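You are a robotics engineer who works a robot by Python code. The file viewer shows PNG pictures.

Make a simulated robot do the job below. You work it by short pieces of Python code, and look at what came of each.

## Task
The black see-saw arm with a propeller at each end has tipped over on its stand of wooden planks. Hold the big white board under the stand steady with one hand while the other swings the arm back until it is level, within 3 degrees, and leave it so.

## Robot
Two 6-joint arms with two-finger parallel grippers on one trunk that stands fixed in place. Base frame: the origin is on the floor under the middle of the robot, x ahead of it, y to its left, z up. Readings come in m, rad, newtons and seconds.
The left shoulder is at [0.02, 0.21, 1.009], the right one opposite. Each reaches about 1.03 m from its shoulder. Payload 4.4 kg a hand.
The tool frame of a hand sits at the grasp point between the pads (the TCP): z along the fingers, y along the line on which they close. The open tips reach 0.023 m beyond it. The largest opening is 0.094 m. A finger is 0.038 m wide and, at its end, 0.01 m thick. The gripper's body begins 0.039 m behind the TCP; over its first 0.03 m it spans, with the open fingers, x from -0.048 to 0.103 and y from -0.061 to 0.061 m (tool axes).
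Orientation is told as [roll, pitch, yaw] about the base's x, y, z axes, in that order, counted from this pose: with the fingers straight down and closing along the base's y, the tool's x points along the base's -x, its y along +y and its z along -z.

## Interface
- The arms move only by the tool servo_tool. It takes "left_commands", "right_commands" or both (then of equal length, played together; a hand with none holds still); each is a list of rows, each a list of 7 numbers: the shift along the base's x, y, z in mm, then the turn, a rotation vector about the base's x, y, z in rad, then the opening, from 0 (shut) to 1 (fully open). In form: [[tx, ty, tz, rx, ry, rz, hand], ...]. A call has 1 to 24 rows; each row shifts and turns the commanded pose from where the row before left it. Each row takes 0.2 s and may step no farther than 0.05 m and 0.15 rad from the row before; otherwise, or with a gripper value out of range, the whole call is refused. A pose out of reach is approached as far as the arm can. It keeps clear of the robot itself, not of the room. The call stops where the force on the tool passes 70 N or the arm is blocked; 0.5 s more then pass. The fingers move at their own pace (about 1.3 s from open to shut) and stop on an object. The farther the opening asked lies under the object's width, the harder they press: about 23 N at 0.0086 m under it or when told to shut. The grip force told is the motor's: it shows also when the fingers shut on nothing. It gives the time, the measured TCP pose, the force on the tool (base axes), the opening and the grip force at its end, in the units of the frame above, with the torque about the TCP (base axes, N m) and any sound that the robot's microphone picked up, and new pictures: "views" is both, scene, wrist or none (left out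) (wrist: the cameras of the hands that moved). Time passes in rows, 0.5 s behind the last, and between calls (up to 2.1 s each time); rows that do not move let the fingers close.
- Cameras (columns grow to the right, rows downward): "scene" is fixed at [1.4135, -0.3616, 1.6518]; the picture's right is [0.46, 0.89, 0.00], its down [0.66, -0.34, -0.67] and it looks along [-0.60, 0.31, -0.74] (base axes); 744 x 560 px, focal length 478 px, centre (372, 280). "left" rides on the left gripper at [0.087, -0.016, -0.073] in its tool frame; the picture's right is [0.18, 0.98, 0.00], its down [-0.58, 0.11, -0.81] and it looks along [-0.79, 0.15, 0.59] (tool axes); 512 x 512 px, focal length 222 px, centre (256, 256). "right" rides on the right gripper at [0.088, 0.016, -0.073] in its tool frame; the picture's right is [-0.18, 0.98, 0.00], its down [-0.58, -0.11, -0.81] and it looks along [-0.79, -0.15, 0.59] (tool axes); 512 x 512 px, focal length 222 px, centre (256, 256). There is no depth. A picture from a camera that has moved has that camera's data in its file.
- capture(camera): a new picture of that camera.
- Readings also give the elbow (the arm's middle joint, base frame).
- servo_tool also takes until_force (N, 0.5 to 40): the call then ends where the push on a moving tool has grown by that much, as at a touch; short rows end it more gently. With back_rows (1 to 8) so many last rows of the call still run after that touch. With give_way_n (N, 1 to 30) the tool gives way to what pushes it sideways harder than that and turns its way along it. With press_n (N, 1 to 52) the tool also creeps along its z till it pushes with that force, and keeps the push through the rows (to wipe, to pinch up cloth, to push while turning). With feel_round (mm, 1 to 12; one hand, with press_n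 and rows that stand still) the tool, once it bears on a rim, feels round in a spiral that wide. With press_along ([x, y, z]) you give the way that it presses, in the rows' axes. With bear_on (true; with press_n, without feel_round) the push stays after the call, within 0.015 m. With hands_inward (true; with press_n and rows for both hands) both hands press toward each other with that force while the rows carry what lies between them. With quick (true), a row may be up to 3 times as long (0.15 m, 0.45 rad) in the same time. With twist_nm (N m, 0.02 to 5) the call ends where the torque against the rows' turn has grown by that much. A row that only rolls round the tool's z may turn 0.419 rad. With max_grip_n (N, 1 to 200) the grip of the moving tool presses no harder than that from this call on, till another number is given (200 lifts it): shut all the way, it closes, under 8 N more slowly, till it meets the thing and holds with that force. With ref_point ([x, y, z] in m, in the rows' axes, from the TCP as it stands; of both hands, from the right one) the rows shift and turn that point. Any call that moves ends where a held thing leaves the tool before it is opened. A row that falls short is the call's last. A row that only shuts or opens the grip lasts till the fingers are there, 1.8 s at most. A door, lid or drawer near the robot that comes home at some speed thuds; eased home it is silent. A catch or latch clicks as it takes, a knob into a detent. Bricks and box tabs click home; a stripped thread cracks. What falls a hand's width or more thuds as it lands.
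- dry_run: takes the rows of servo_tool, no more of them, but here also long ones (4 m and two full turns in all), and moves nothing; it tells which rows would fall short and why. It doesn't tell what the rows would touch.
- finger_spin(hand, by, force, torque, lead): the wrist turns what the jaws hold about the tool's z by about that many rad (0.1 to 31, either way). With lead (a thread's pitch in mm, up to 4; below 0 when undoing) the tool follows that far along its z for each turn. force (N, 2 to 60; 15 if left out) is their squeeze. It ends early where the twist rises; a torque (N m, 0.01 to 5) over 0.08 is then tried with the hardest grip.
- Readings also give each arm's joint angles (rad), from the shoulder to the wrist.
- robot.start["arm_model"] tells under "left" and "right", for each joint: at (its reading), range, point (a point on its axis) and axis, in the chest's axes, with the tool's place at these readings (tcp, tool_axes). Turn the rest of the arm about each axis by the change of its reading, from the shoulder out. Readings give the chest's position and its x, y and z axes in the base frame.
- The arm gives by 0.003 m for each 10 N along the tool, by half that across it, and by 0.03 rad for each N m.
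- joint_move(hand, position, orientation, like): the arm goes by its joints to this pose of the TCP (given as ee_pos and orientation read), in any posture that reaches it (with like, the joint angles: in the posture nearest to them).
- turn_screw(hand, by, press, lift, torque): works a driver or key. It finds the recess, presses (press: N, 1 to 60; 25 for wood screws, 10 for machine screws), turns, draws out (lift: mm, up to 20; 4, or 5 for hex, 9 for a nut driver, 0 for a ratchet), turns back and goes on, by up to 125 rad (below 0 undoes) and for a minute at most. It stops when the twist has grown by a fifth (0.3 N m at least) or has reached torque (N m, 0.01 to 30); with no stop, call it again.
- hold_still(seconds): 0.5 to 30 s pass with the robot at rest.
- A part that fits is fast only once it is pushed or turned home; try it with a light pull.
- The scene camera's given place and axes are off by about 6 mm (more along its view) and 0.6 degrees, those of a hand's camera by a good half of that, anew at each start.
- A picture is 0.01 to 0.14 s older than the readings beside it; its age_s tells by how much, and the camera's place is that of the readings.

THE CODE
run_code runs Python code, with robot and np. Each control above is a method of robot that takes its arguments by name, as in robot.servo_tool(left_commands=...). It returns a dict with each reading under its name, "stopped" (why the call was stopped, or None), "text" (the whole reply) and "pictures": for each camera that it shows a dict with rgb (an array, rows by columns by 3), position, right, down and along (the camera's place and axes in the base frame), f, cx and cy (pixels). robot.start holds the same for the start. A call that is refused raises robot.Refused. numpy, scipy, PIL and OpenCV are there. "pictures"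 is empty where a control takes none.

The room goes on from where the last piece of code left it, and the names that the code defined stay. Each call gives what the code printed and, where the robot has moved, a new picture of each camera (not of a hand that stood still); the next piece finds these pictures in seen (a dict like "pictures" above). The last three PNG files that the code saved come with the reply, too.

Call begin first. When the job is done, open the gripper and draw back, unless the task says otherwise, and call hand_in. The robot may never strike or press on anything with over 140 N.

Request:
begin()

```text
The code runs in /workdir/runs/start0.
t: 0.0
left_ee_pos: [0.5288, 0.2823, 1.2022]
left_orientation: [0.0, -0.002, 0.0]
left_ft_force: [-0.5, 0.7, -0.5]
left_moment: [0.01, 0.01, -0.02]
left_gripper_width: 0.0939
left_grip_force: 0.0
left_joint angles: [-0.244, 0.213, 0.0, 1.733, -0.353, 1.299, 0.358]
left_elbow: [0.1565, 0.3316, 1.4417]
right_ee_pos: [0.6203, -0.2739, 1.1416]
right_orientation: [-0.001, -0.001, 0.0]
right_ft_force: [0.0, 0.5, 0.2]
right_moment: [0.0, 0.01, 0.03]
right_gripper_width: 0.094
right_grip_force: 0.1
right_joint angles: [-0.187, 0.433, 0.0, 1.569, -0.365, 1.229, 0.326]
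right_elbow: [0.2476, -0.3068, 1.4066]
chest position: [-0.0004, 0.0004, 1.0088]
chest axes: [[1.0, 0.0, 0.0], [0.0, 1.0, 0.0], [0.0, 0.0, 1.0]]
at 0 s; pictures: scene, right, left
```

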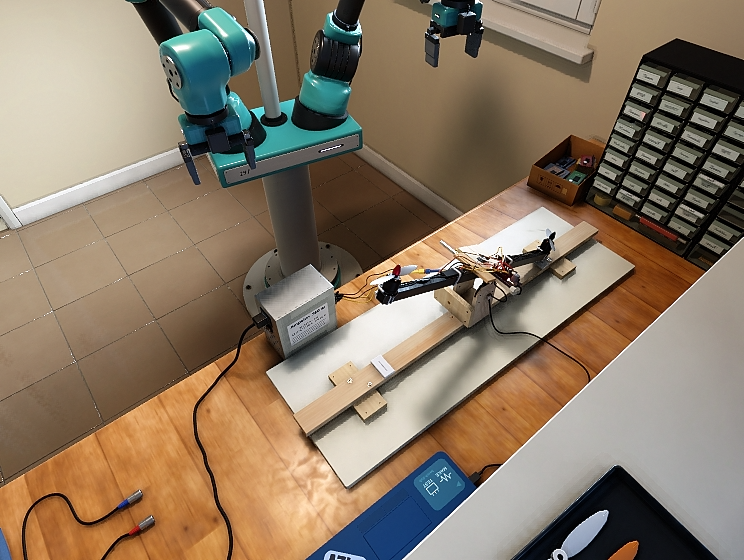

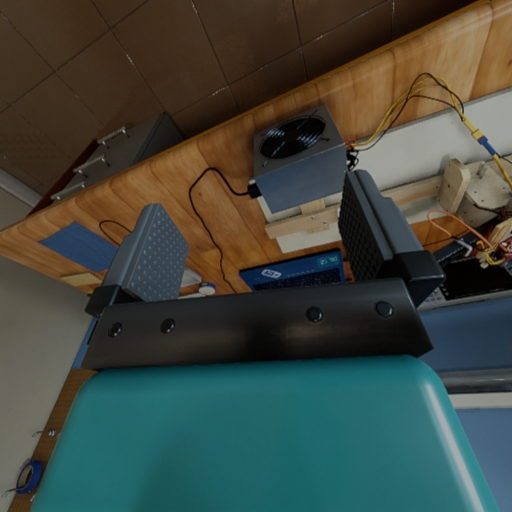

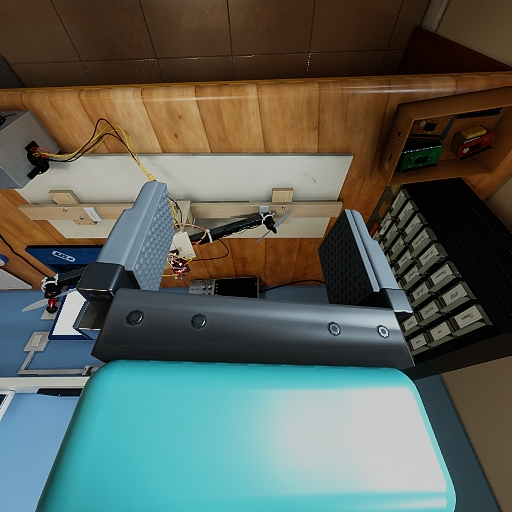

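```python
from PIL import Image
import json
S=robot.start
print(S.keys())
for k,p in S['pictures'].items():
    print(k,{a:b for a,b in p.items() if a!='rgb'})
    Image.fromarray(p['rgb']).save(f'{k}0.png')
print(S['arm_model'])
im=Image.fromarray(S['pictures']['scene']['rgb']).crop((340,190,640,400)).resize((1500,1050),Image.LANCZOS); im.save('z1.png')
im=Image.fromarray(S['pictures']['left']['rgb']).crop((0,130,370,330)).resize((1480,800),Image.LANCZOS); im.save('z2.png')
im=Image.fromarray(S['pictures']['right']['rgb']).crop((240,80,512,330)).resize((1088,1000),Image.LANCZOS); im.save('z3.png')
```

```text
dict_keys(['stopped', 'text', 't', 'left_ee_pos', 'left_orientation', 'left_ft_force', 'left_moment', 'left_gripper_width', 'left_grip_force', 'left_joint angles', 'left_elbow', 'right_ee_pos', 'right_orientation', 'right_ft_force', 'right_moment', 'right_gripper_width', 'right_grip_force', 'right_joint angles', 'right_elbow', 'chest position', 'chest axes', 'pictures', 'arm_model'])
scene {'position': array([ 1.4135, -0.3616,  1.6518]), 'right': array([0.4558, 0.8901, 0.    ]), 'down': array([ 0.659 , -0.3375, -0.6721]), 'along': array([-0.5982,  0.3064, -0.7404]), 'f': 478.5, 'cx': 372.0, 'cy': 280.0, 'age_s': 0.083}
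right {'position': array([ 0.5308, -0.2572,  1.2145]), 'right': array([1.834e-01, 9.830e-01, 8.000e-04]), 'down': array([ 0.5826, -0.1093,  0.8054]), 'along': array([ 0.7918, -0.1473, -0.5927]), 'f': 221.7, 'cx': 256.0, 'cy': 256.0, 'age_s': 0.081}
left {'position': array([0.441 , 0.2661, 1.2743]), 'right': array([-1.852e-01,  9.827e-01,  7.000e-04]), 'down': array([0.5804, 0.1087, 0.807 ]), 'along': array([ 0.793 ,  0.1499, -0.5905]), 'f': 221.7, 'cx': 256.0, 'cy': 256.0, 'age_s': 0.082}
{'left': {'at': [-0.24435, 0.21258, 0.0, 1.73398, -0.35238, 1.2987, 0.35779], 'range': [[-2.25147, 2.25147], [-1.46608, 2.05949], [0.0, 0.0], [0.03491, 2.56563], [-2.86234, 2.86234], [-2.00713, 2.00713], [-3.00197, 3.00197]], 'point': [[0.02, 0.1484, -0.1677], [0.02, 0.2096, 0.0], [0.0487, 0.2499, 0.1313], [0.1546, 0.3319, 0.4328], [0.2762, 0.3015, 0.4381], [0.5283, 0.2827, 0.3707], [0.5283, 0.2827, 0.3007]], 'axis': [[0.0, 0.3429, 0.9394], [0.242, 0.9115, -0.3327], [0.0, 0.0, 0.0], [0.242, 0.9115, -0.3327], [-0.9026, 0.3373, 0.2675], [0.35, 0.9368, -0.0002], [-0.0012, 0.0007, 1.0]], 'slides': [False, False, False, False, False, False, False], 'tcp': [0.5285, 0.2826, 0.1937], 'tool_axes': [[-1.0, -0.0002, -0.0012], [-0.0002, 1.0, -0.0007], [0.0012, -0.0007, -1.0]]}, 'right': {'at': [-0.18658, 0.43319, 0.0, 1.56888, -0.36565, 1.22924, 0.32603], 'range': [[-2.25147, 2.25147], [-1.46608, 2.05949], [0.0, 0.0], [0.03491, 2.56563], [-2.86234, 2.86234], [-2.00713, 2.00713], [-3.00197, 3.00197]], 'point': [[0.02, -0.1484, -0.1677], [0.02, -0.2096, 0.0], [0.0779, -0.243, 0.1233], [0.2495, -0.3086, 0.3974], [0.3721, -0.2826, 0.3937], [0.6196, -0.2735, 0.3093], [0.6196, -0.2735, 0.2393]], 'axis': [[0.0, 0.3429, -0.9394], [-0.1855, 0.9231, 0.337], [0.0, 0.0, 0.0], [-0.1855, 0.9231, 0.337], [0.8926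, 0.3017, -0.335], [-0.3201, 0.9474, 0.0001], [0.0, 0.0001, -1.0]], 'slides': [False, False, False, False, False, False, False], 'tcp': [0.6196, -0.2735, 0.1323], 'tool_axes': [[-1.0, 0.0001, 0.0], [0.0001, 1.0, 0.0001], [0.0, 0.0001, -1.0]]}}
at 0 s; pictures: z1.png, z2.png, z3.png
```

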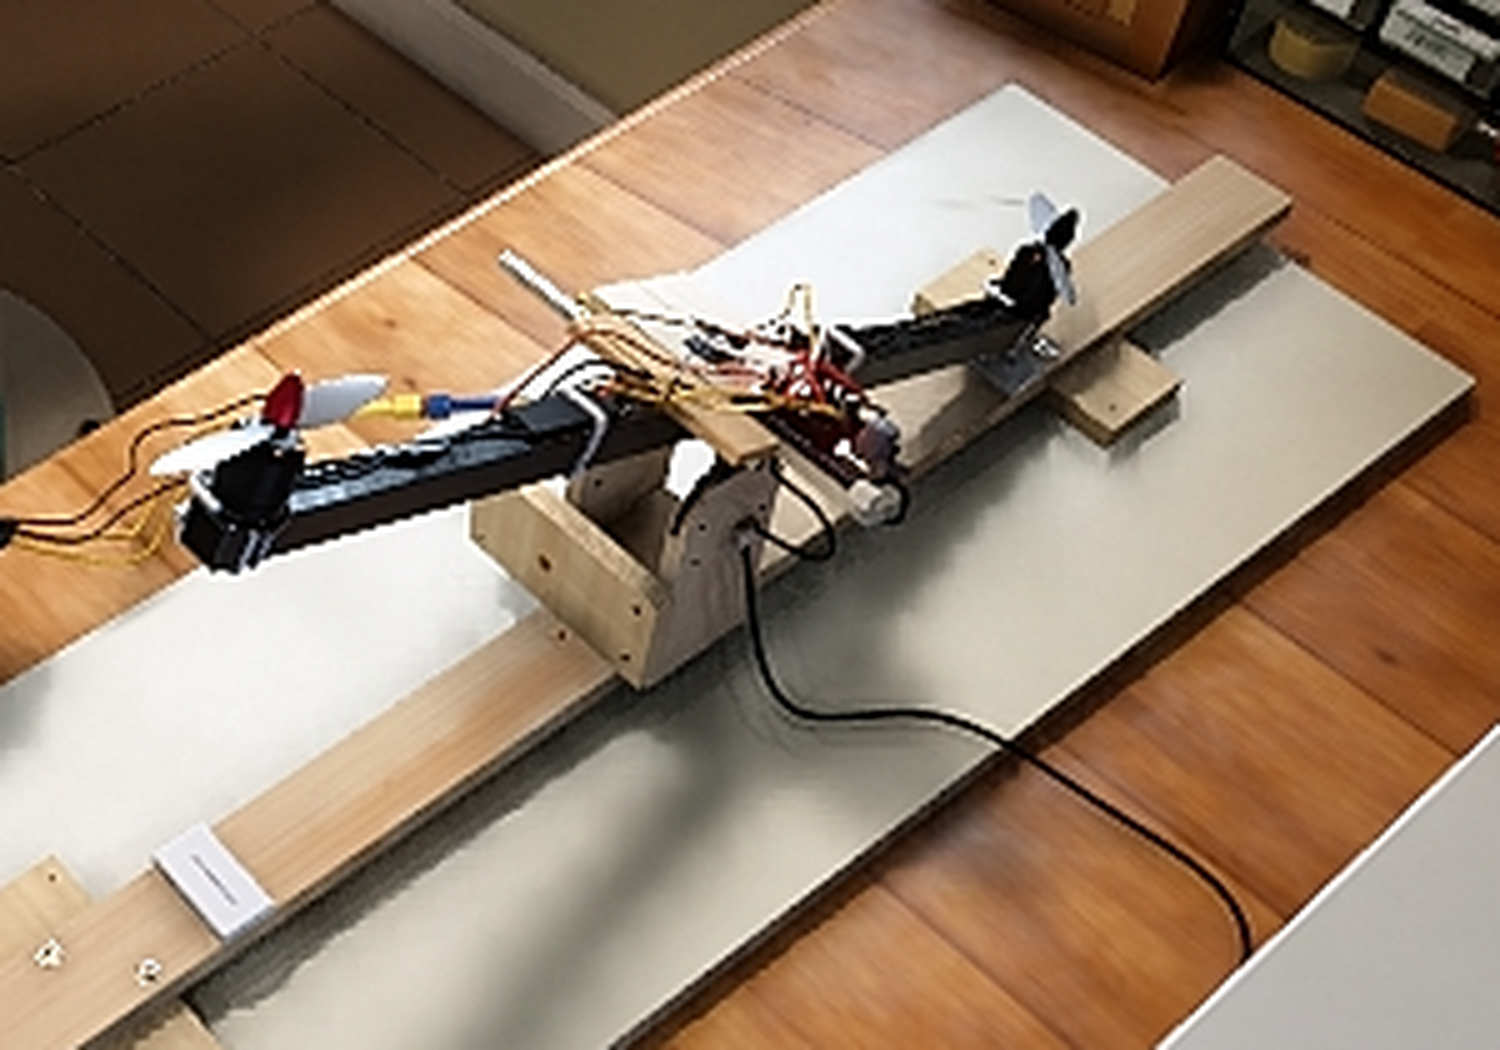

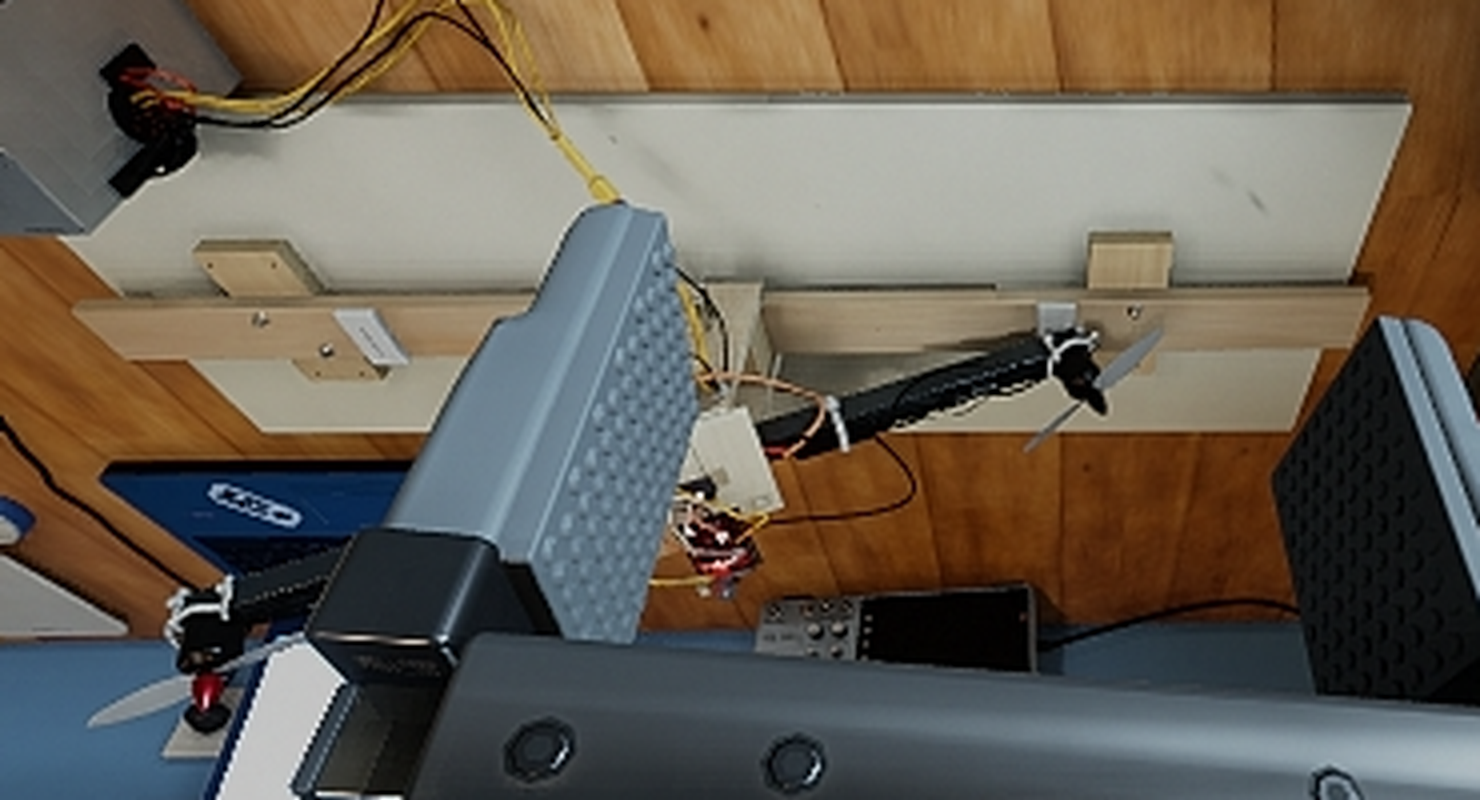

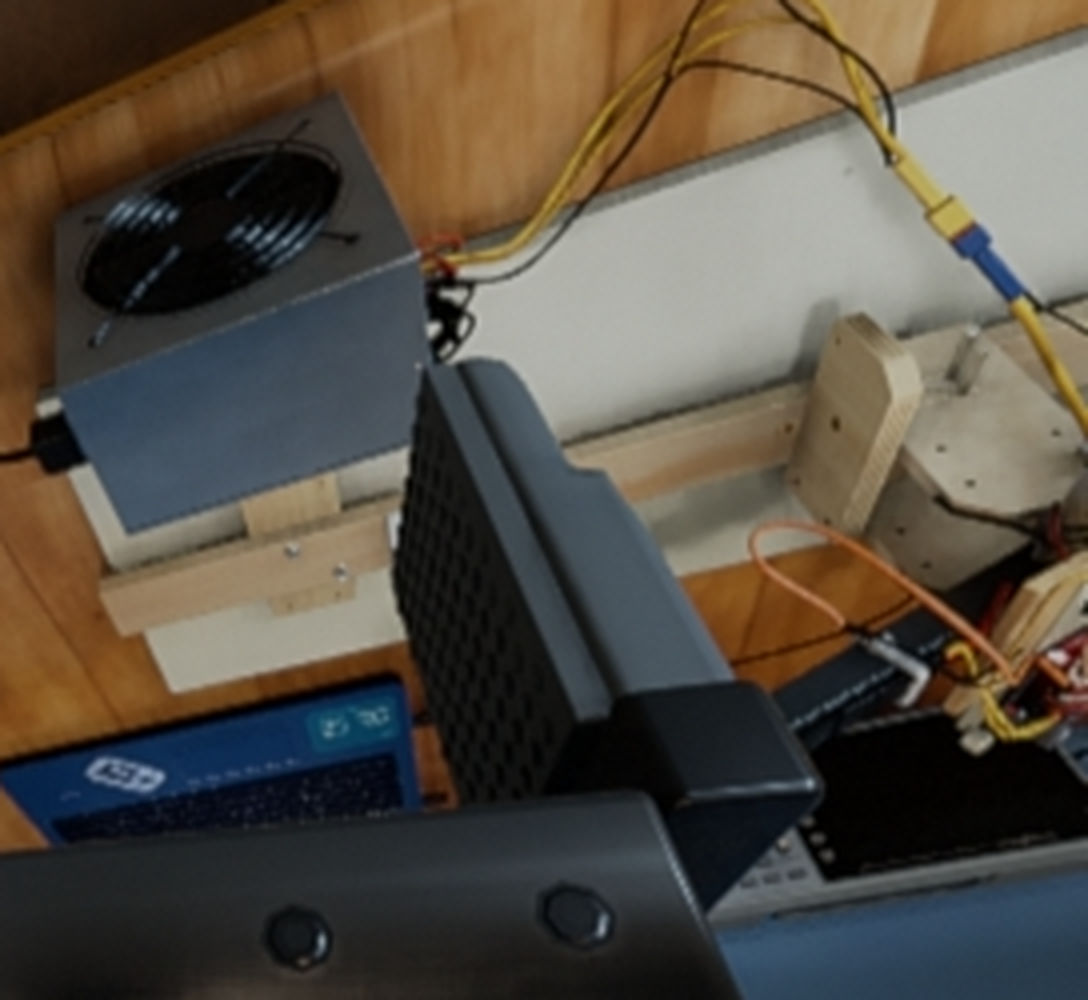

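```python
np.set_printoptions(precision=4,suppress=True)
def ray(p,u,v):
    d=p['along']+p['right']*(u-p['cx'])/p['f']+p['down']*(v-p['cy'])/p['f']
    return np.array(p['position']),d/np.linalg.norm(d)
def tri(*obs):
    A=np.zeros((3,3));b=np.zeros(3);rs=[]
    for p,u,v in obs:
        o,d=ray(p,u,v);M=np.eye(3)-np.outer(d,d);A+=M;b+=M@o;rs.append((o,M))
    x=np.linalg.solve(A,b)
    return x,np.array([np.linalg.norm(M@(x-o)) for o,M in rs])
def proj(p,x):
    d=np.array(x)-p['position'];z=d@p['along']
    return np.array([p['cx']+p['f']*(d@p['right'])/z,p['cy']+p['f']*(d@p['down'])/z])
def onplane(p,u,v,ax,val):
    o,d=ray(p,u,v);return o+d*(val-o[ax])/d[ax]
P0=S['pictures']
sc=lambda u,v:(P0['scene'],340+u/5,190+v/5)
lf=lambda u,v:(P0['left'],u/4,130+v/4)
rt=lambda u,v:(P0['right'],240+u/4,80+v/4)
print('NL',tri(sc(1012,84),lf(1410,103)))
print('FL',tri(sc(1474,380),lf(1290,431)))
print('FR',tri((P0['scene'],348,486),lf(265,431),rt(172,692)))
print('NR',tri((P0['scene'],267,372),rt(38,403)))
print('red',tri(sc(293,376),lf(207,705)))
print('blk',tri(sc(1075,210),lf(1104,412)))
print('shaft',tri(sc(503,258),rt(972,330)))
print('plank L far',tri(sc(1291,200),lf(1345,348)))
print('plank L near',tri(sc(1220,156),lf(1368,290)))
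print('psu',tri((P0['scene'],334,287),lf(82,232)))
print('yellow conn',tri(sc(405,405),lf(603,188),rt(948,215)))
```

```text
NL (array([0.6799, 0.5506, 0.7783]), array([0.0092, 0.0092]))
FL (array([0.9693, 0.6041, 0.7777]), array([0.0074, 0.0074]))
FR (array([ 1.1262, -0.2684,  0.7726]), array([0.0062, 0.0034, 0.0085]))
NR (array([ 0.8332, -0.3216,  0.7708]), array([0.0069, 0.0069]))
red (array([ 0.9471, -0.0726,  1.0855]), array([0.0008, 0.0008]))
blk (array([0.8578, 0.4028, 0.8874]), array([0.0065, 0.0065]))
shaft (array([0.7942, 0.102 , 0.8968]), array([0.0367, 0.0367]))
plank L far (array([0.8461, 0.5868, 0.8069]), array([0.0088, 0.0088]))
plank L near (array([0.7989, 0.5826, 0.8013]), array([0.0107, 0.0107]))
psu (array([ 0.7942, -0.1347,  0.91  ]), array([0.0019, 0.0019]))
yellow conn (array([0.7795, 0.0868, 0.8284]), array([0.0076, 0.003 , 0.0086]))
at 0 s; pictures: none, as the robot has not moved
```

```python
from scipy.spatial.transform import Rotation as Rot
R0=np.diag([-1.,1,-1])
def Rof(rpy): return Rot.from_euler('xyz',rpy).as_matrix()@R0
def rpy_of(R): return Rot.from_matrix(R@R0).as_euler('xyz')
cmd={h:dict(p=np.array(S[h+'_ee_pos']),R=Rof(S[h+'_orientation']),g=1.0) for h in('left','right')}
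last=S
def rows_to(h,p=None,R=None,g=None,n=None,step=0.035,ang=0.11):
    c=cmd[h];p=c['p'] if p is None else np.array(p,float);R=c['R'] if R is None else R;g=c['g'] if g is None else g
    dp=p-c['p'];rv=Rot.from_matrix(R@c['R'].T).as_rotvec()
    if n is None: n=int(max(1,np.ceil(np.linalg.norm(dp)/step),np.ceil(np.linalg.norm(rv)/ang)))
    return [list(dp*1000/n)+list(rv/n)+[g] for _ in range(n)],dict(p=p,R=R,g=g)
def show(r,hs=('left','right')):
    print('stopped',r['stopped'],'t',r['t'])
    for h in hs:
        if h+'_ee_pos' in r: print(h,r[h+'_ee_pos'],r[h+'_orientation'],'F',r[h+'_ft_force'],'M',r[h+'_moment'],'w',r[h+'_gripper_width'],r[h+'_grip_force'],'q',r.get(h+'_joint angles'))
def sync(r,h):
    cmd[h]['p']=np.array(r[h+'_ee_pos']);cmd[h]['R']=Rof(r[h+'_orientation'])
def move(h,p=None,R=None,g=None,n=None,step=0.035,ang=0.11,**kw):
    global last
    rows,new=rows_to(h,p,R,g,n,step,ang)
    r=robot.servo_tool(**{h+'_commands':rows},**kw);last=r
    cmd[h]=new
    if r['stopped']: sync(r,h)
    show(r,(h,));return r
yaw=np.radians(10.3)
rl,_=rows_to('left',[0.62,0.30,1.08],Rof([0,-0.6,yaw]))
rr,_=rows_to('right',[0.68,-0.06,1.12],Rof([0,-0.6,yaw]))
print(robot.dry_run(left_commands=rl)['text']);print(robot.dry_run(right_commands=rr)['text'])
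```

```text
every row is in reach
every row is in reach
at 0 s; pictures: scene
```

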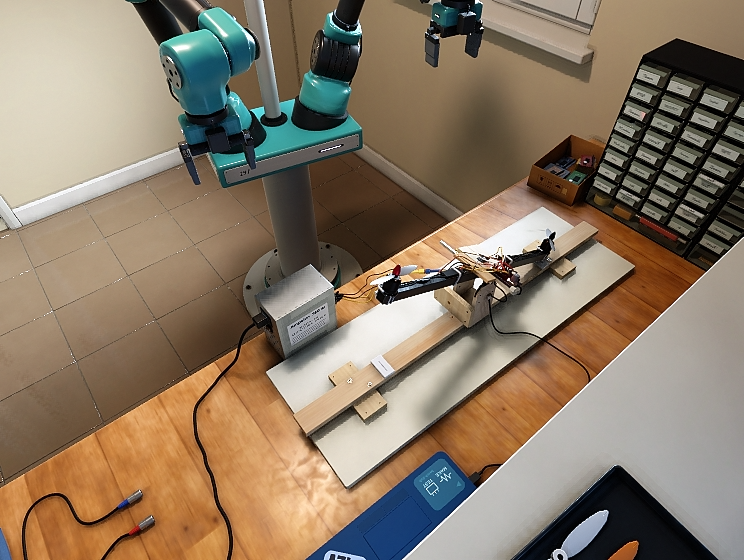

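```python
r=move('left',[0.66,0.30,1.06],Rof([0,-0.7,yaw]),views='wrist');L1=r['pictures']['left']
r=move('right',[0.72,-0.06,1.10],Rof([0,-0.8,yaw]),views='wrist');R1=r['pictures']['right']
def up(p,name,box=(0,0,512,512),s=2):
    im=Image.fromarray(p['rgb']).crop(box);im=im.resize((int(im.width*s),int(im.height*s)),Image.LANCZOS);im.save(name)
up(L1,'a.png',(0,0,512,330),3);up(R1,'b.png',(0,0,512,330),3)
```

```text
stopped None t 2.0
left [0.6603, 0.2996, 1.0608] [0.001, -0.699, 0.18] F [0.0, 0.2, 0.1] M [-0.01, -0.03, -0.01] w 0.0939 0.1 q [0.03, 0.377, 0.0, 2.087, -1.784, 0.368, 1.677]
stopped None t 4.1
right [0.719, -0.0599, 1.0975] [-0.001, -0.794, 0.181] F [0.0, -0.3, 0.2] M [0.0, 0.01, -0.01] w 0.094 0.0 q [-0.309, 0.565, 0.0, 1.887, -1.7, 0.335, 1.564]
at 4 s; pictures: scene, right, left, a.png, b.png
```

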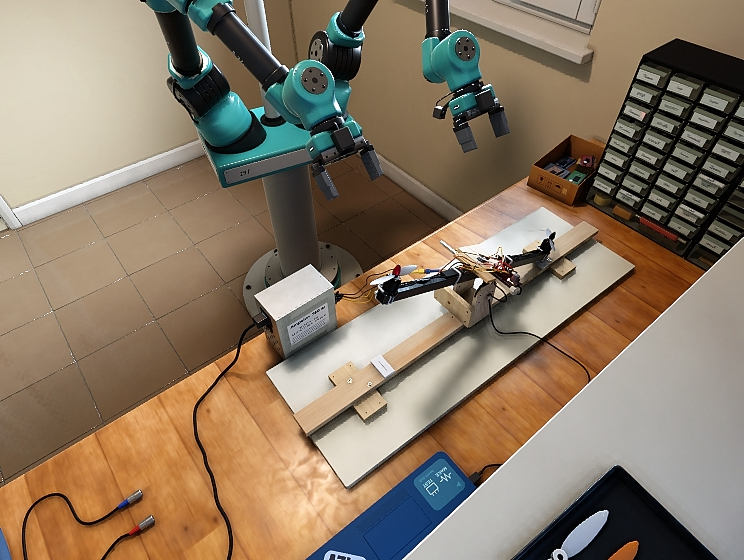

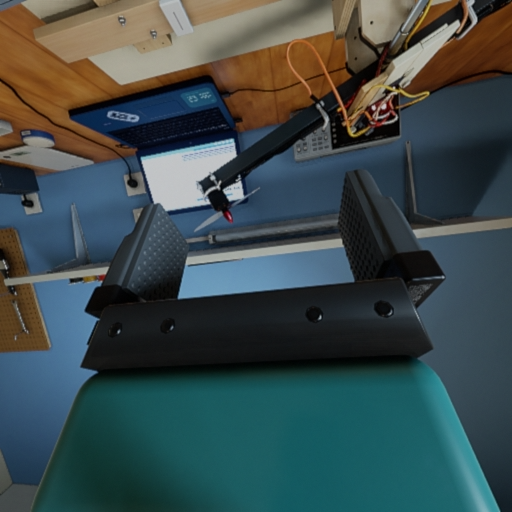

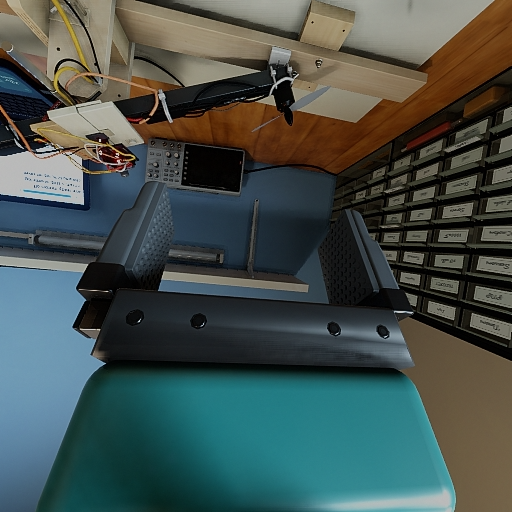

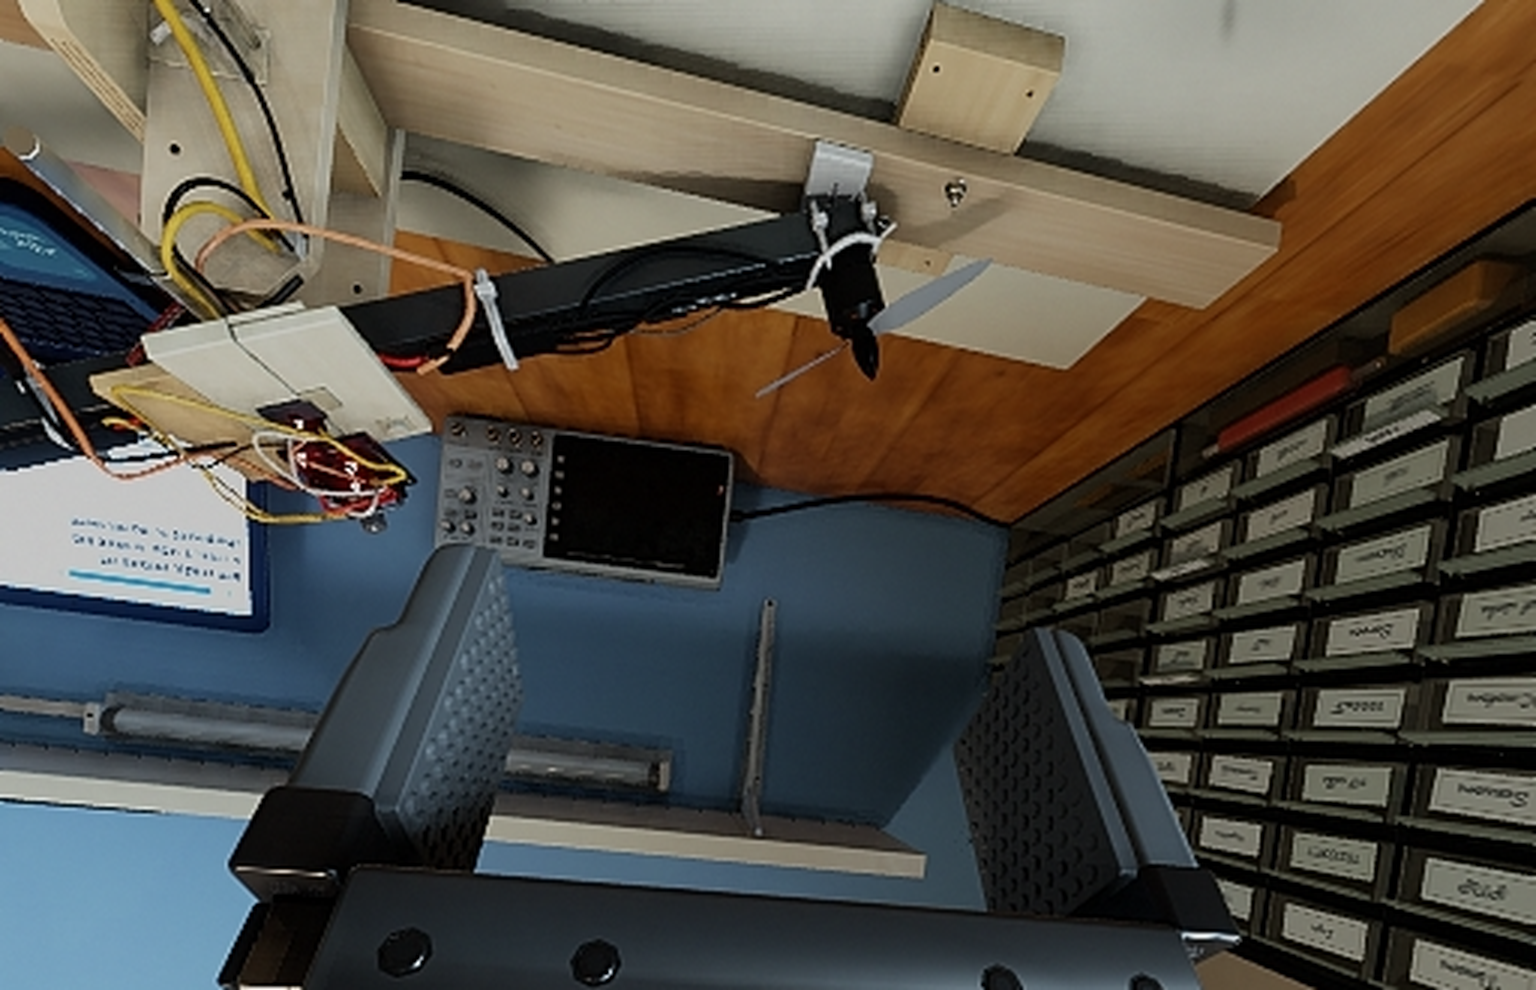

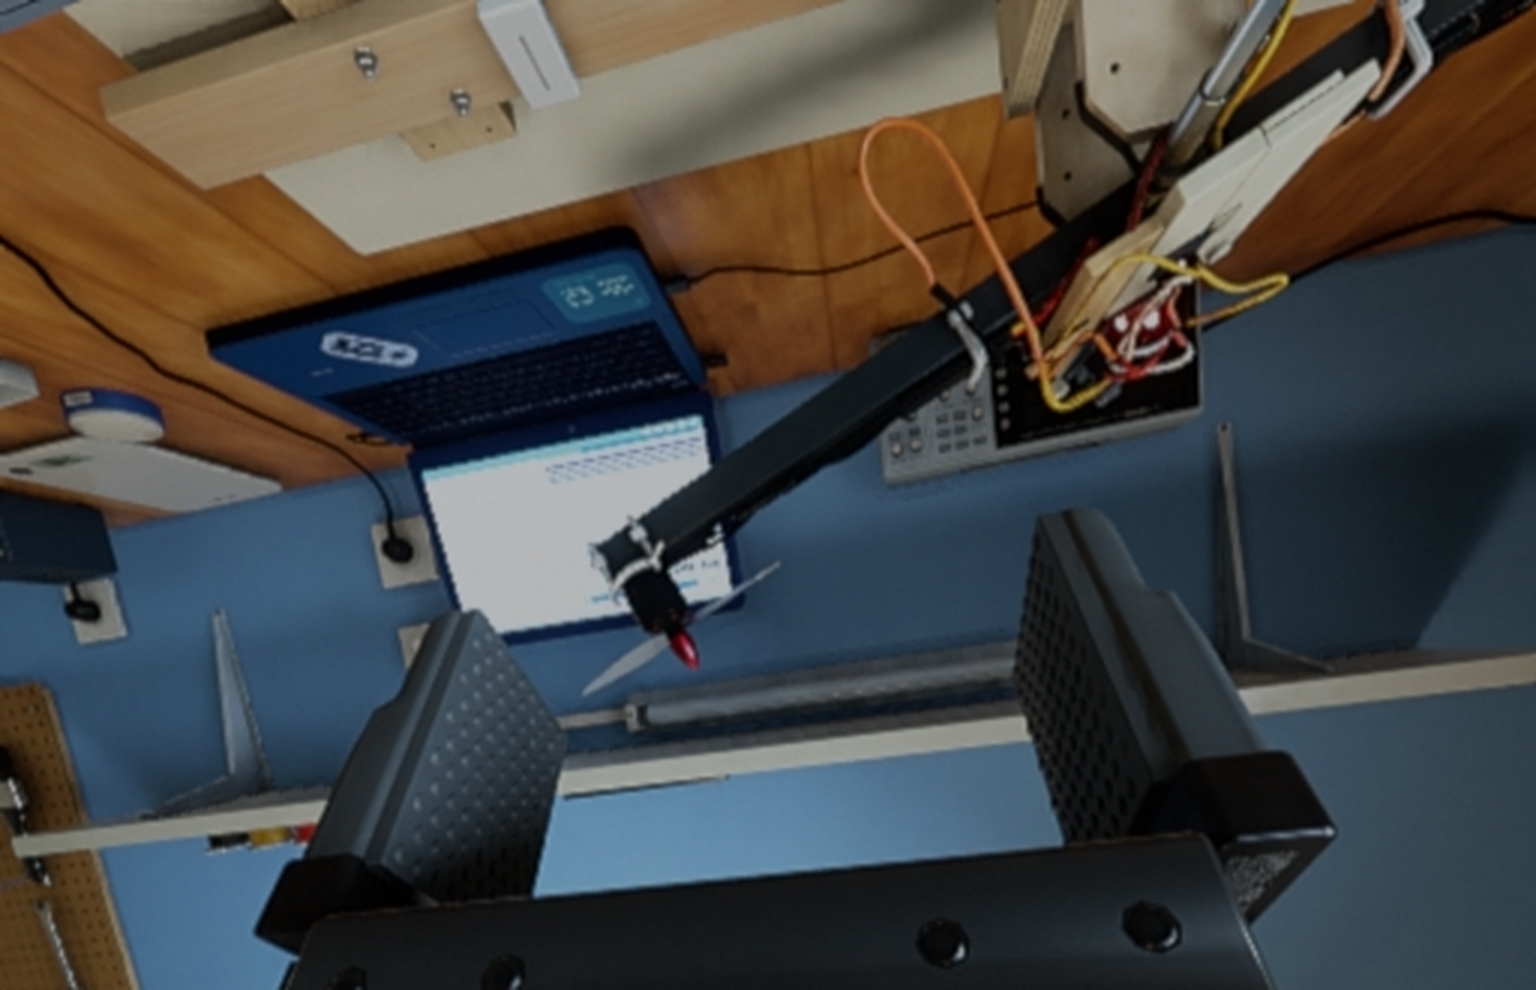

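```python
r=move('left',[0.68,0.42,1.0],Rof([0,-0.45,yaw-0.2]),views='wrist');L2=r['pictures']['left']
r=move('right',[0.66,0.10,1.04],Rof([0,-0.8,yaw]),views='wrist');R2=r['pictures']['right']
up(L2,'a.png',(0,0,512,330),3);up(R2,'b.png',(0,0,512,330),3)
```

```text
stopped None t 5.6
left [0.6797, 0.4225, 0.9977] [-0.001, -0.455, -0.018] F [-0.9, 0.4, 0.2] M [-0.01, 0.01, -0.02] w 0.0939 0.0 q [0.155, 0.504, 0.0, 1.761, -0.586, 0.426, 0.229]
stopped None t 7.3
right [0.6595, 0.0978, 1.0412] [0.003, -0.796, 0.178] F [-0.7, 0.2, -0.5] M [0.04, 0.04, 0.03] w 0.094 0.1 q [-0.518, 0.716, 0.0, 1.939, -1.911, 0.497, 1.984]
at 7 s; pictures: scene, right, left, a.png, b.png
```

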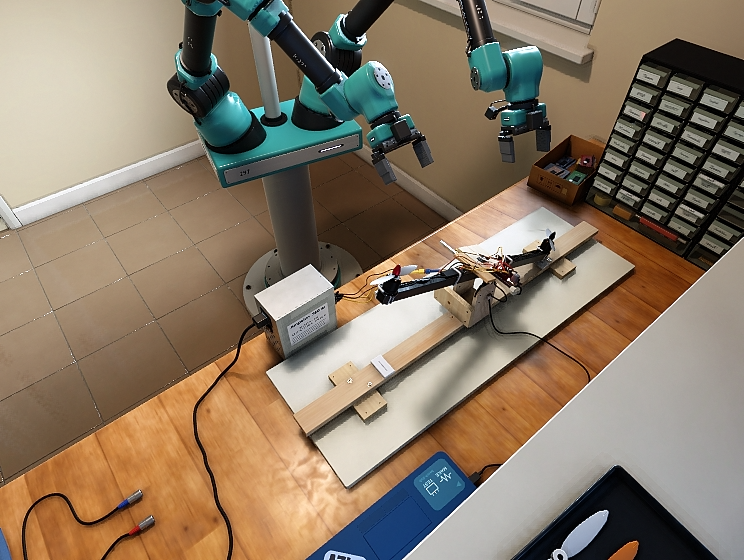

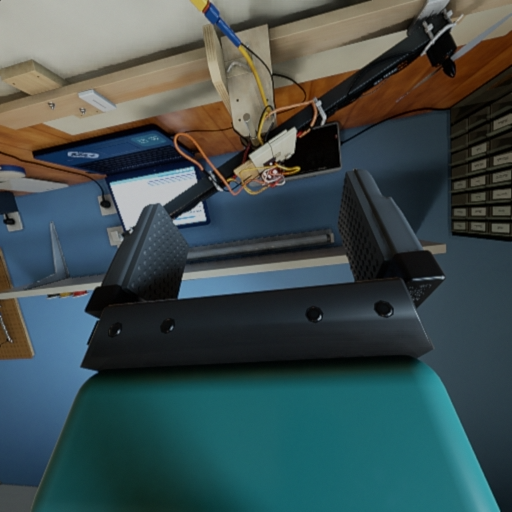

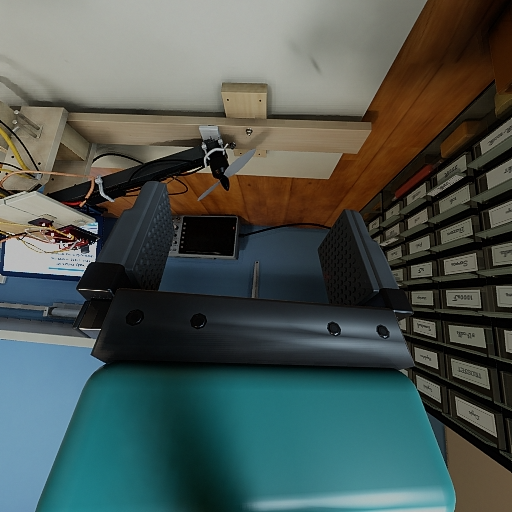

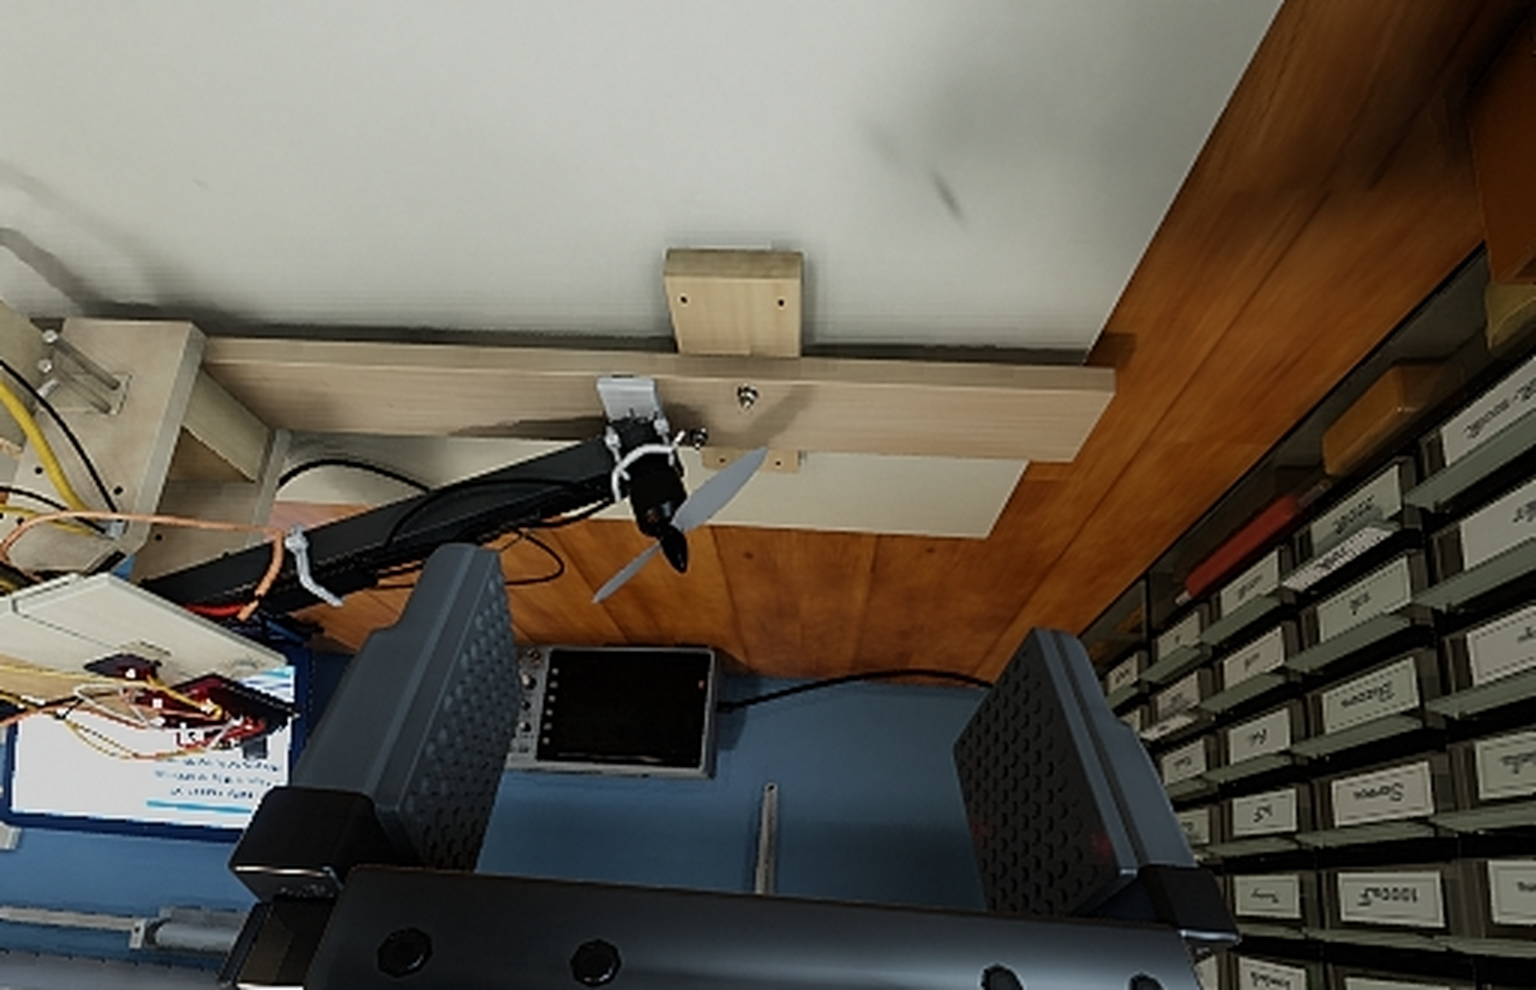

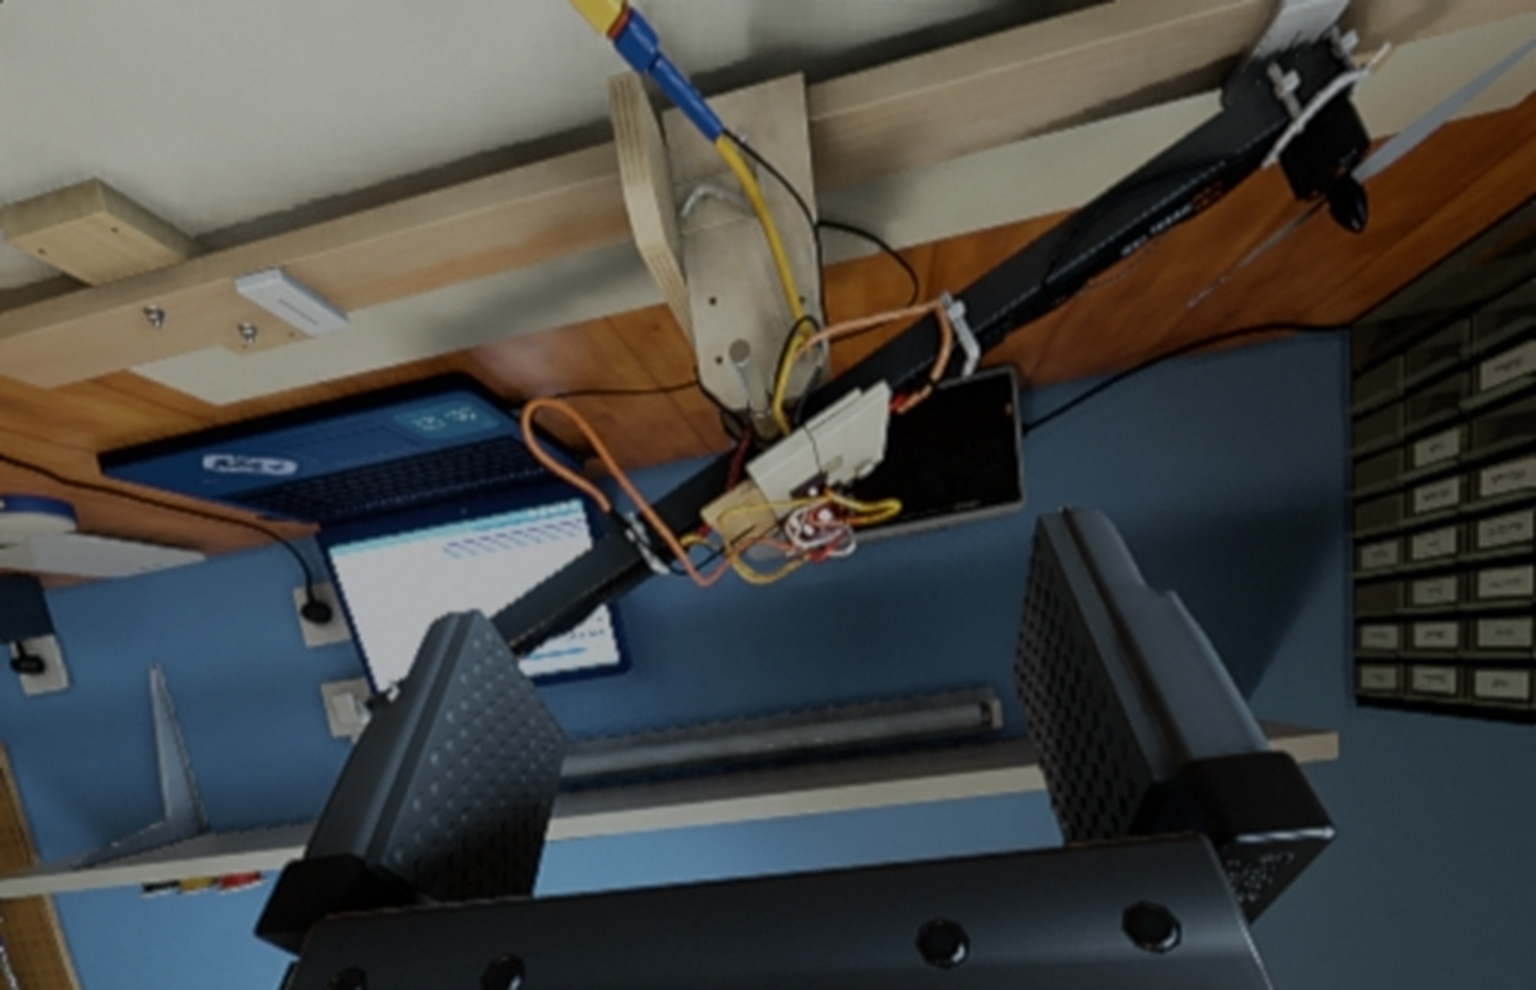

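```python
from scipy.optimize import least_squares
V={'S':(P0['scene'],'s'),'L0':(P0['left'],'l'),'R0':(P0['right'],'r'),'L1':(L1,'l'),'L2':(L2,'l'),'R1':(R1,'r'),'R2':(R2,'r')}
def s5(u,v):return('S',340+u/5,190+v/5)
def l4(u,v):return('L0',u/4,130+v/4)
def r4(u,v):return('R0',240+u/4,80+v/4)
def t3(n,u,v):return(n,u/3,v/3)
OB={
'NL':[s5(1012,84),l4(1410,103)],
'FL':[s5(1474,380),l4(1290,431),t3('L1',1068,369),t3('L2',989,537)],
'FR':[('S',348.5,486.5),l4(265,431),r4(172,692),t3('R1',363,254),t3('R2',205,405)],
'NR':[('S',267,372),r4(38,403)],
'red':[s5(293,376),l4(207,705),t3('R1',696,668)],
'blk':[s5(1075,210),l4(1104,412),t3('L1',872,380),t3('L2',683,572),t3('R2',1359,231)],
'shaft':[s5(503,258),t3('L1',22,143),t3('R2',739,350)],
'plLf':[s5(1291,200),l4(1345,348),t3('L1',1209,307),t3('L2',1073,461)],
'plLn':[s5(1220,156),t3('L1',1279,247),t3('L2',1114,392)],
'plRf':[l4(125,360),r4(125,636),t3('R1',204,189),t3('R2',47,388)],
'scR1':[s5(48,953),l4(261,319),r4(292,549),t3('R1',366,62),t3('R2',154,316)],
'scR2':[s5(148,971),l4(326,351),r4(340,572),t3('R1',461,102),t3('R2',248,333)],
'scL':[l4(1135,312),t3('L1',955,193),t3('L2',746,397)],
'hole':[s5(992,262),t3('L1',1030,93),t3('L2',781,302)],
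'pad':[s5(274,903),l4(410,362),t3('R1',580,96),t3('R2',349,322)],
'pR1':[s5(150,468),l4(88,724),t3('R1',584,694)],
'pR2':[s5(388,381),t3('R1',780,564)],
'pL1':[s5(1037,194),l4(1163,327),t3('L1',992,260),t3('L2',767,448)],
'pL2':[s5(1073,304),l4(1026,450),t3('L1',756,397),t3('L2',594,602),t3('R2',1188,305)],
'loop':[r4(752,545),t3('R1',863,160),t3('R2',526,425)],
}
def corr(p,c):
    B=np.array([p['right'],p['down'],p['along']]).T
    B2=B@Rot.from_rotvec(c[3:]).as_matrix()
    q=dict(p);q['position']=p['position']+B@c[:3];q['right'],q['down'],q['along']=B2.T;return q
def BA(OB):
    names=list(OB)
    X0=np.array([tri(*[(V[n][0],u,v) for n,u,v in OB[k]])[0] for k in names])
    def res(x):
        C={'s':x[:6],'l':x[6:12],'r':x[12:18]};X=x[18:].reshape(-1,3)
        Vc={n:corr(p,C[k]) for n,(p,k) in V.items()}
        o=[]
        for k,xx in zip(names,X):
            for n,u,v in OB[k]: o+=list((proj(Vc[n],xx)-[u,v])/0.6)
        o+=list(x[:3]/0.006)+list(x[3:6]/0.01)+list(x[6:9]/0.003)+list(x[9:12]/0.006)+list(x[12:15]/0.003)+list(x[15:18]/0.006)
        return np.array(o)
    s=least_squares(res,np.r_[np.zeros(18),X0.ravel()],loss='soft_l1')
    C={'s':s.x[:6],'l':s.x[6:12],'r':s.x[12:18]};X=dict(zip(names,s.x[18:].reshape(-1,3)))
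    Vc={n:corr(p,C[k]) for n,(p,k) in V.items()}
    for k in names: print(k,X[k],[round(float(np.linalg.norm(proj(Vc[n],X[k])-[u,v])),1) for n,u,v in OB[k]])
    print(C);return C,X,Vc
C,X,Vc=BA(OB)
for a,b in(('FR','FL'),('NR','NL'),('red','blk'),('plRf','plLf')):
    d=X[b]-X[a];print(a,b,np.linalg.norm(d),np.degrees(np.arctan2(-d[0],d[1])),np.degrees(np.arcsin(d[2]/np.linalg.norm(d))))
```

```text
NL [0.6789 0.5468 0.7686] [0.5, 0.4]
FL [0.9684 0.5999 0.7711] [0.4, 0.7, 0.1, 0.9]
FR [ 1.1273 -0.2722  0.7723] [1.2, 0.2, 0.3, 0.3, 4.6]
NR [ 0.837  -0.3248  0.7696] [0.2, 0.2]
red [ 0.9489 -0.0807  1.0839] [0.4, 0.4, 0.4]
blk [0.8583 0.3974 0.8817] [0.1, 0.3, 0.5, 0.2, 0.3]
shaft [0.7979 0.1132 0.9227] [0.4, 0.2, 0.3]
plLf [0.844  0.5855 0.7991] [0.5, 1.7, 0.8, 0.5]
plLn [0.8005 0.5773 0.7971] [0.2, 0.3, 0.3]
plRf [ 1.0132 -0.2998  0.802 ] [0.5, 0.4, 0.0, 0.4]
scR1 [ 0.9529 -0.1838  0.8022] [0.5, 0.2, 0.6, 0.3, 0.4]
scR2 [ 0.9784 -0.1521  0.8023] [0.3, 0.1, 0.2, 0.5, 0.5]
scL [0.838  0.4183 0.8013] [0.2, 0.0, 0.1]
hole [0.8005 0.427  0.7847] [0.3, 0.3, 0.2]
pad [ 0.9763 -0.0943  0.806 ] [0.2, 0.3, 0.5, 0.6]
pR1 [ 0.9682 -0.1429  1.09  ] [0.1, 0.3, 0.3]
pR2 [ 0.9322 -0.0327  1.042 ] [0.1, 0.1]
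pL1 [0.8133 0.4273 0.8431] [0.3, 0.4, 0.3, 0.5]
pL2 [0.9061 0.3523 0.8823] [0.7, 0.6, 0.4, 0.4, 0.3]
loop [0.8874 0.0148 0.9051] [0.4, 0.3, 0.2]
{'s': array([ 0.001 , -0.0015,  0.003 , -0.0083, -0.0086,  0.002 ]), 'l': array([-0.0008, -0.0034, -0.0041, -0.0048, -0.0021,  0.0049]), 'r': array([-0.0004,  0.0001,  0.0019, -0.0036,  0.0056,  0.0083])}
FR FL 0.8864866746223747 10.323254916956266 -0.07906211007217111
NR NL 0.8858835987777101 10.282877440424905 -0.06285898707933685
red blk 0.5269301669298063 10.730566077725223 -22.570362511475782
plRf plLf 0.9012951864134184 10.818476361778364 -0.18076551602786697
at 7 s; pictures: none, as the robot has not moved
```

```python
import cv2
ps=np.radians(10.75);A=np.array([np.cos(ps),np.sin(ps),0]);B=np.array([-np.sin(ps),np.cos(ps),0]);Z=np.array([0,0,1.])
mid=(X['red']+X['blk'])/2
PV=X['shaft']+A*((mid-X['shaft'])@A);print(PV)
def bf(th): # outward (to the right end) and up, th = right end raised
    return -B*np.cos(th)+Z*np.sin(th), B*np.sin(th)+Z*np.cos(th)
th0=np.radians(22.5)
def tob(x,th=th0):
    e,n=bf(th);d=x-PV;return np.array([d@e,d@A,d@n])
for k in('red','blk','pR1','pR2','pL1','pL2','loop'):print(k,tob(X[k]))
def rect(p,th,aoff,s=(-0.33,0.33),h=(-0.06,0.09),ppm=2300,grid=True):
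    e,n=bf(th)
    ss=np.arange(s[0],s[1],1/ppm);hh=np.arange(h[1],h[0],-1/ppm)
    Pw=PV+A*aoff+ss[None,:,None]*e+hh[:,None,None]*n
    d=Pw-p['position'];z=d@p['along']
    u=p['cx']+p['f']*(d@p['right'])/z-0.5;v=p['cy']+p['f']*(d@p['down'])/z-0.5
    im=cv2.remap(p['rgb'],u.astype('f4'),v.astype('f4'),cv2.INTER_CUBIC)
    im=(255*(im/255.)**0.6).astype('u1')
    if grid:
        for x in np.arange(np.ceil(s[0]/0.05)*0.05,s[1],0.05):
            c=int((x-s[0])*ppm);cv2.putText(im,'%.2f'%x,(c-15,12),0,0.4,(255,255,0))
            for y in np.arange(-0.03,0.031,0.01):
                rr=int((h[1]-y)*ppm);cv2.line(im,(c-(9 if abs(y)<1e-6 else 4),rr),(c+(9 if abs(y)<1e-6 else 4),rr),(0,255,0),1)
    return im
Image.fromarray(np.vstack([rect(Vc[n],th0,-0.01) for n in('R1','R2','L1')]+[rect(Vc['S'],th0,0.01)])).save('a.png')
```

```text
[0.9082 0.1342 0.9227]
red [ 0.2637 -0.0001  0.0652]
blk [-0.2633  0.0001  0.0646]
pR1 [0.3258 0.0072 0.0461]
pR2 [ 0.2012 -0.0076  0.0458]
pL1 [-0.3129 -0.0385  0.0434]
pL2 [-0.2138  0.0387  0.0448]
loop [ 0.098  -0.0427 -0.0596]
at 7 s; pictures: a.png
```

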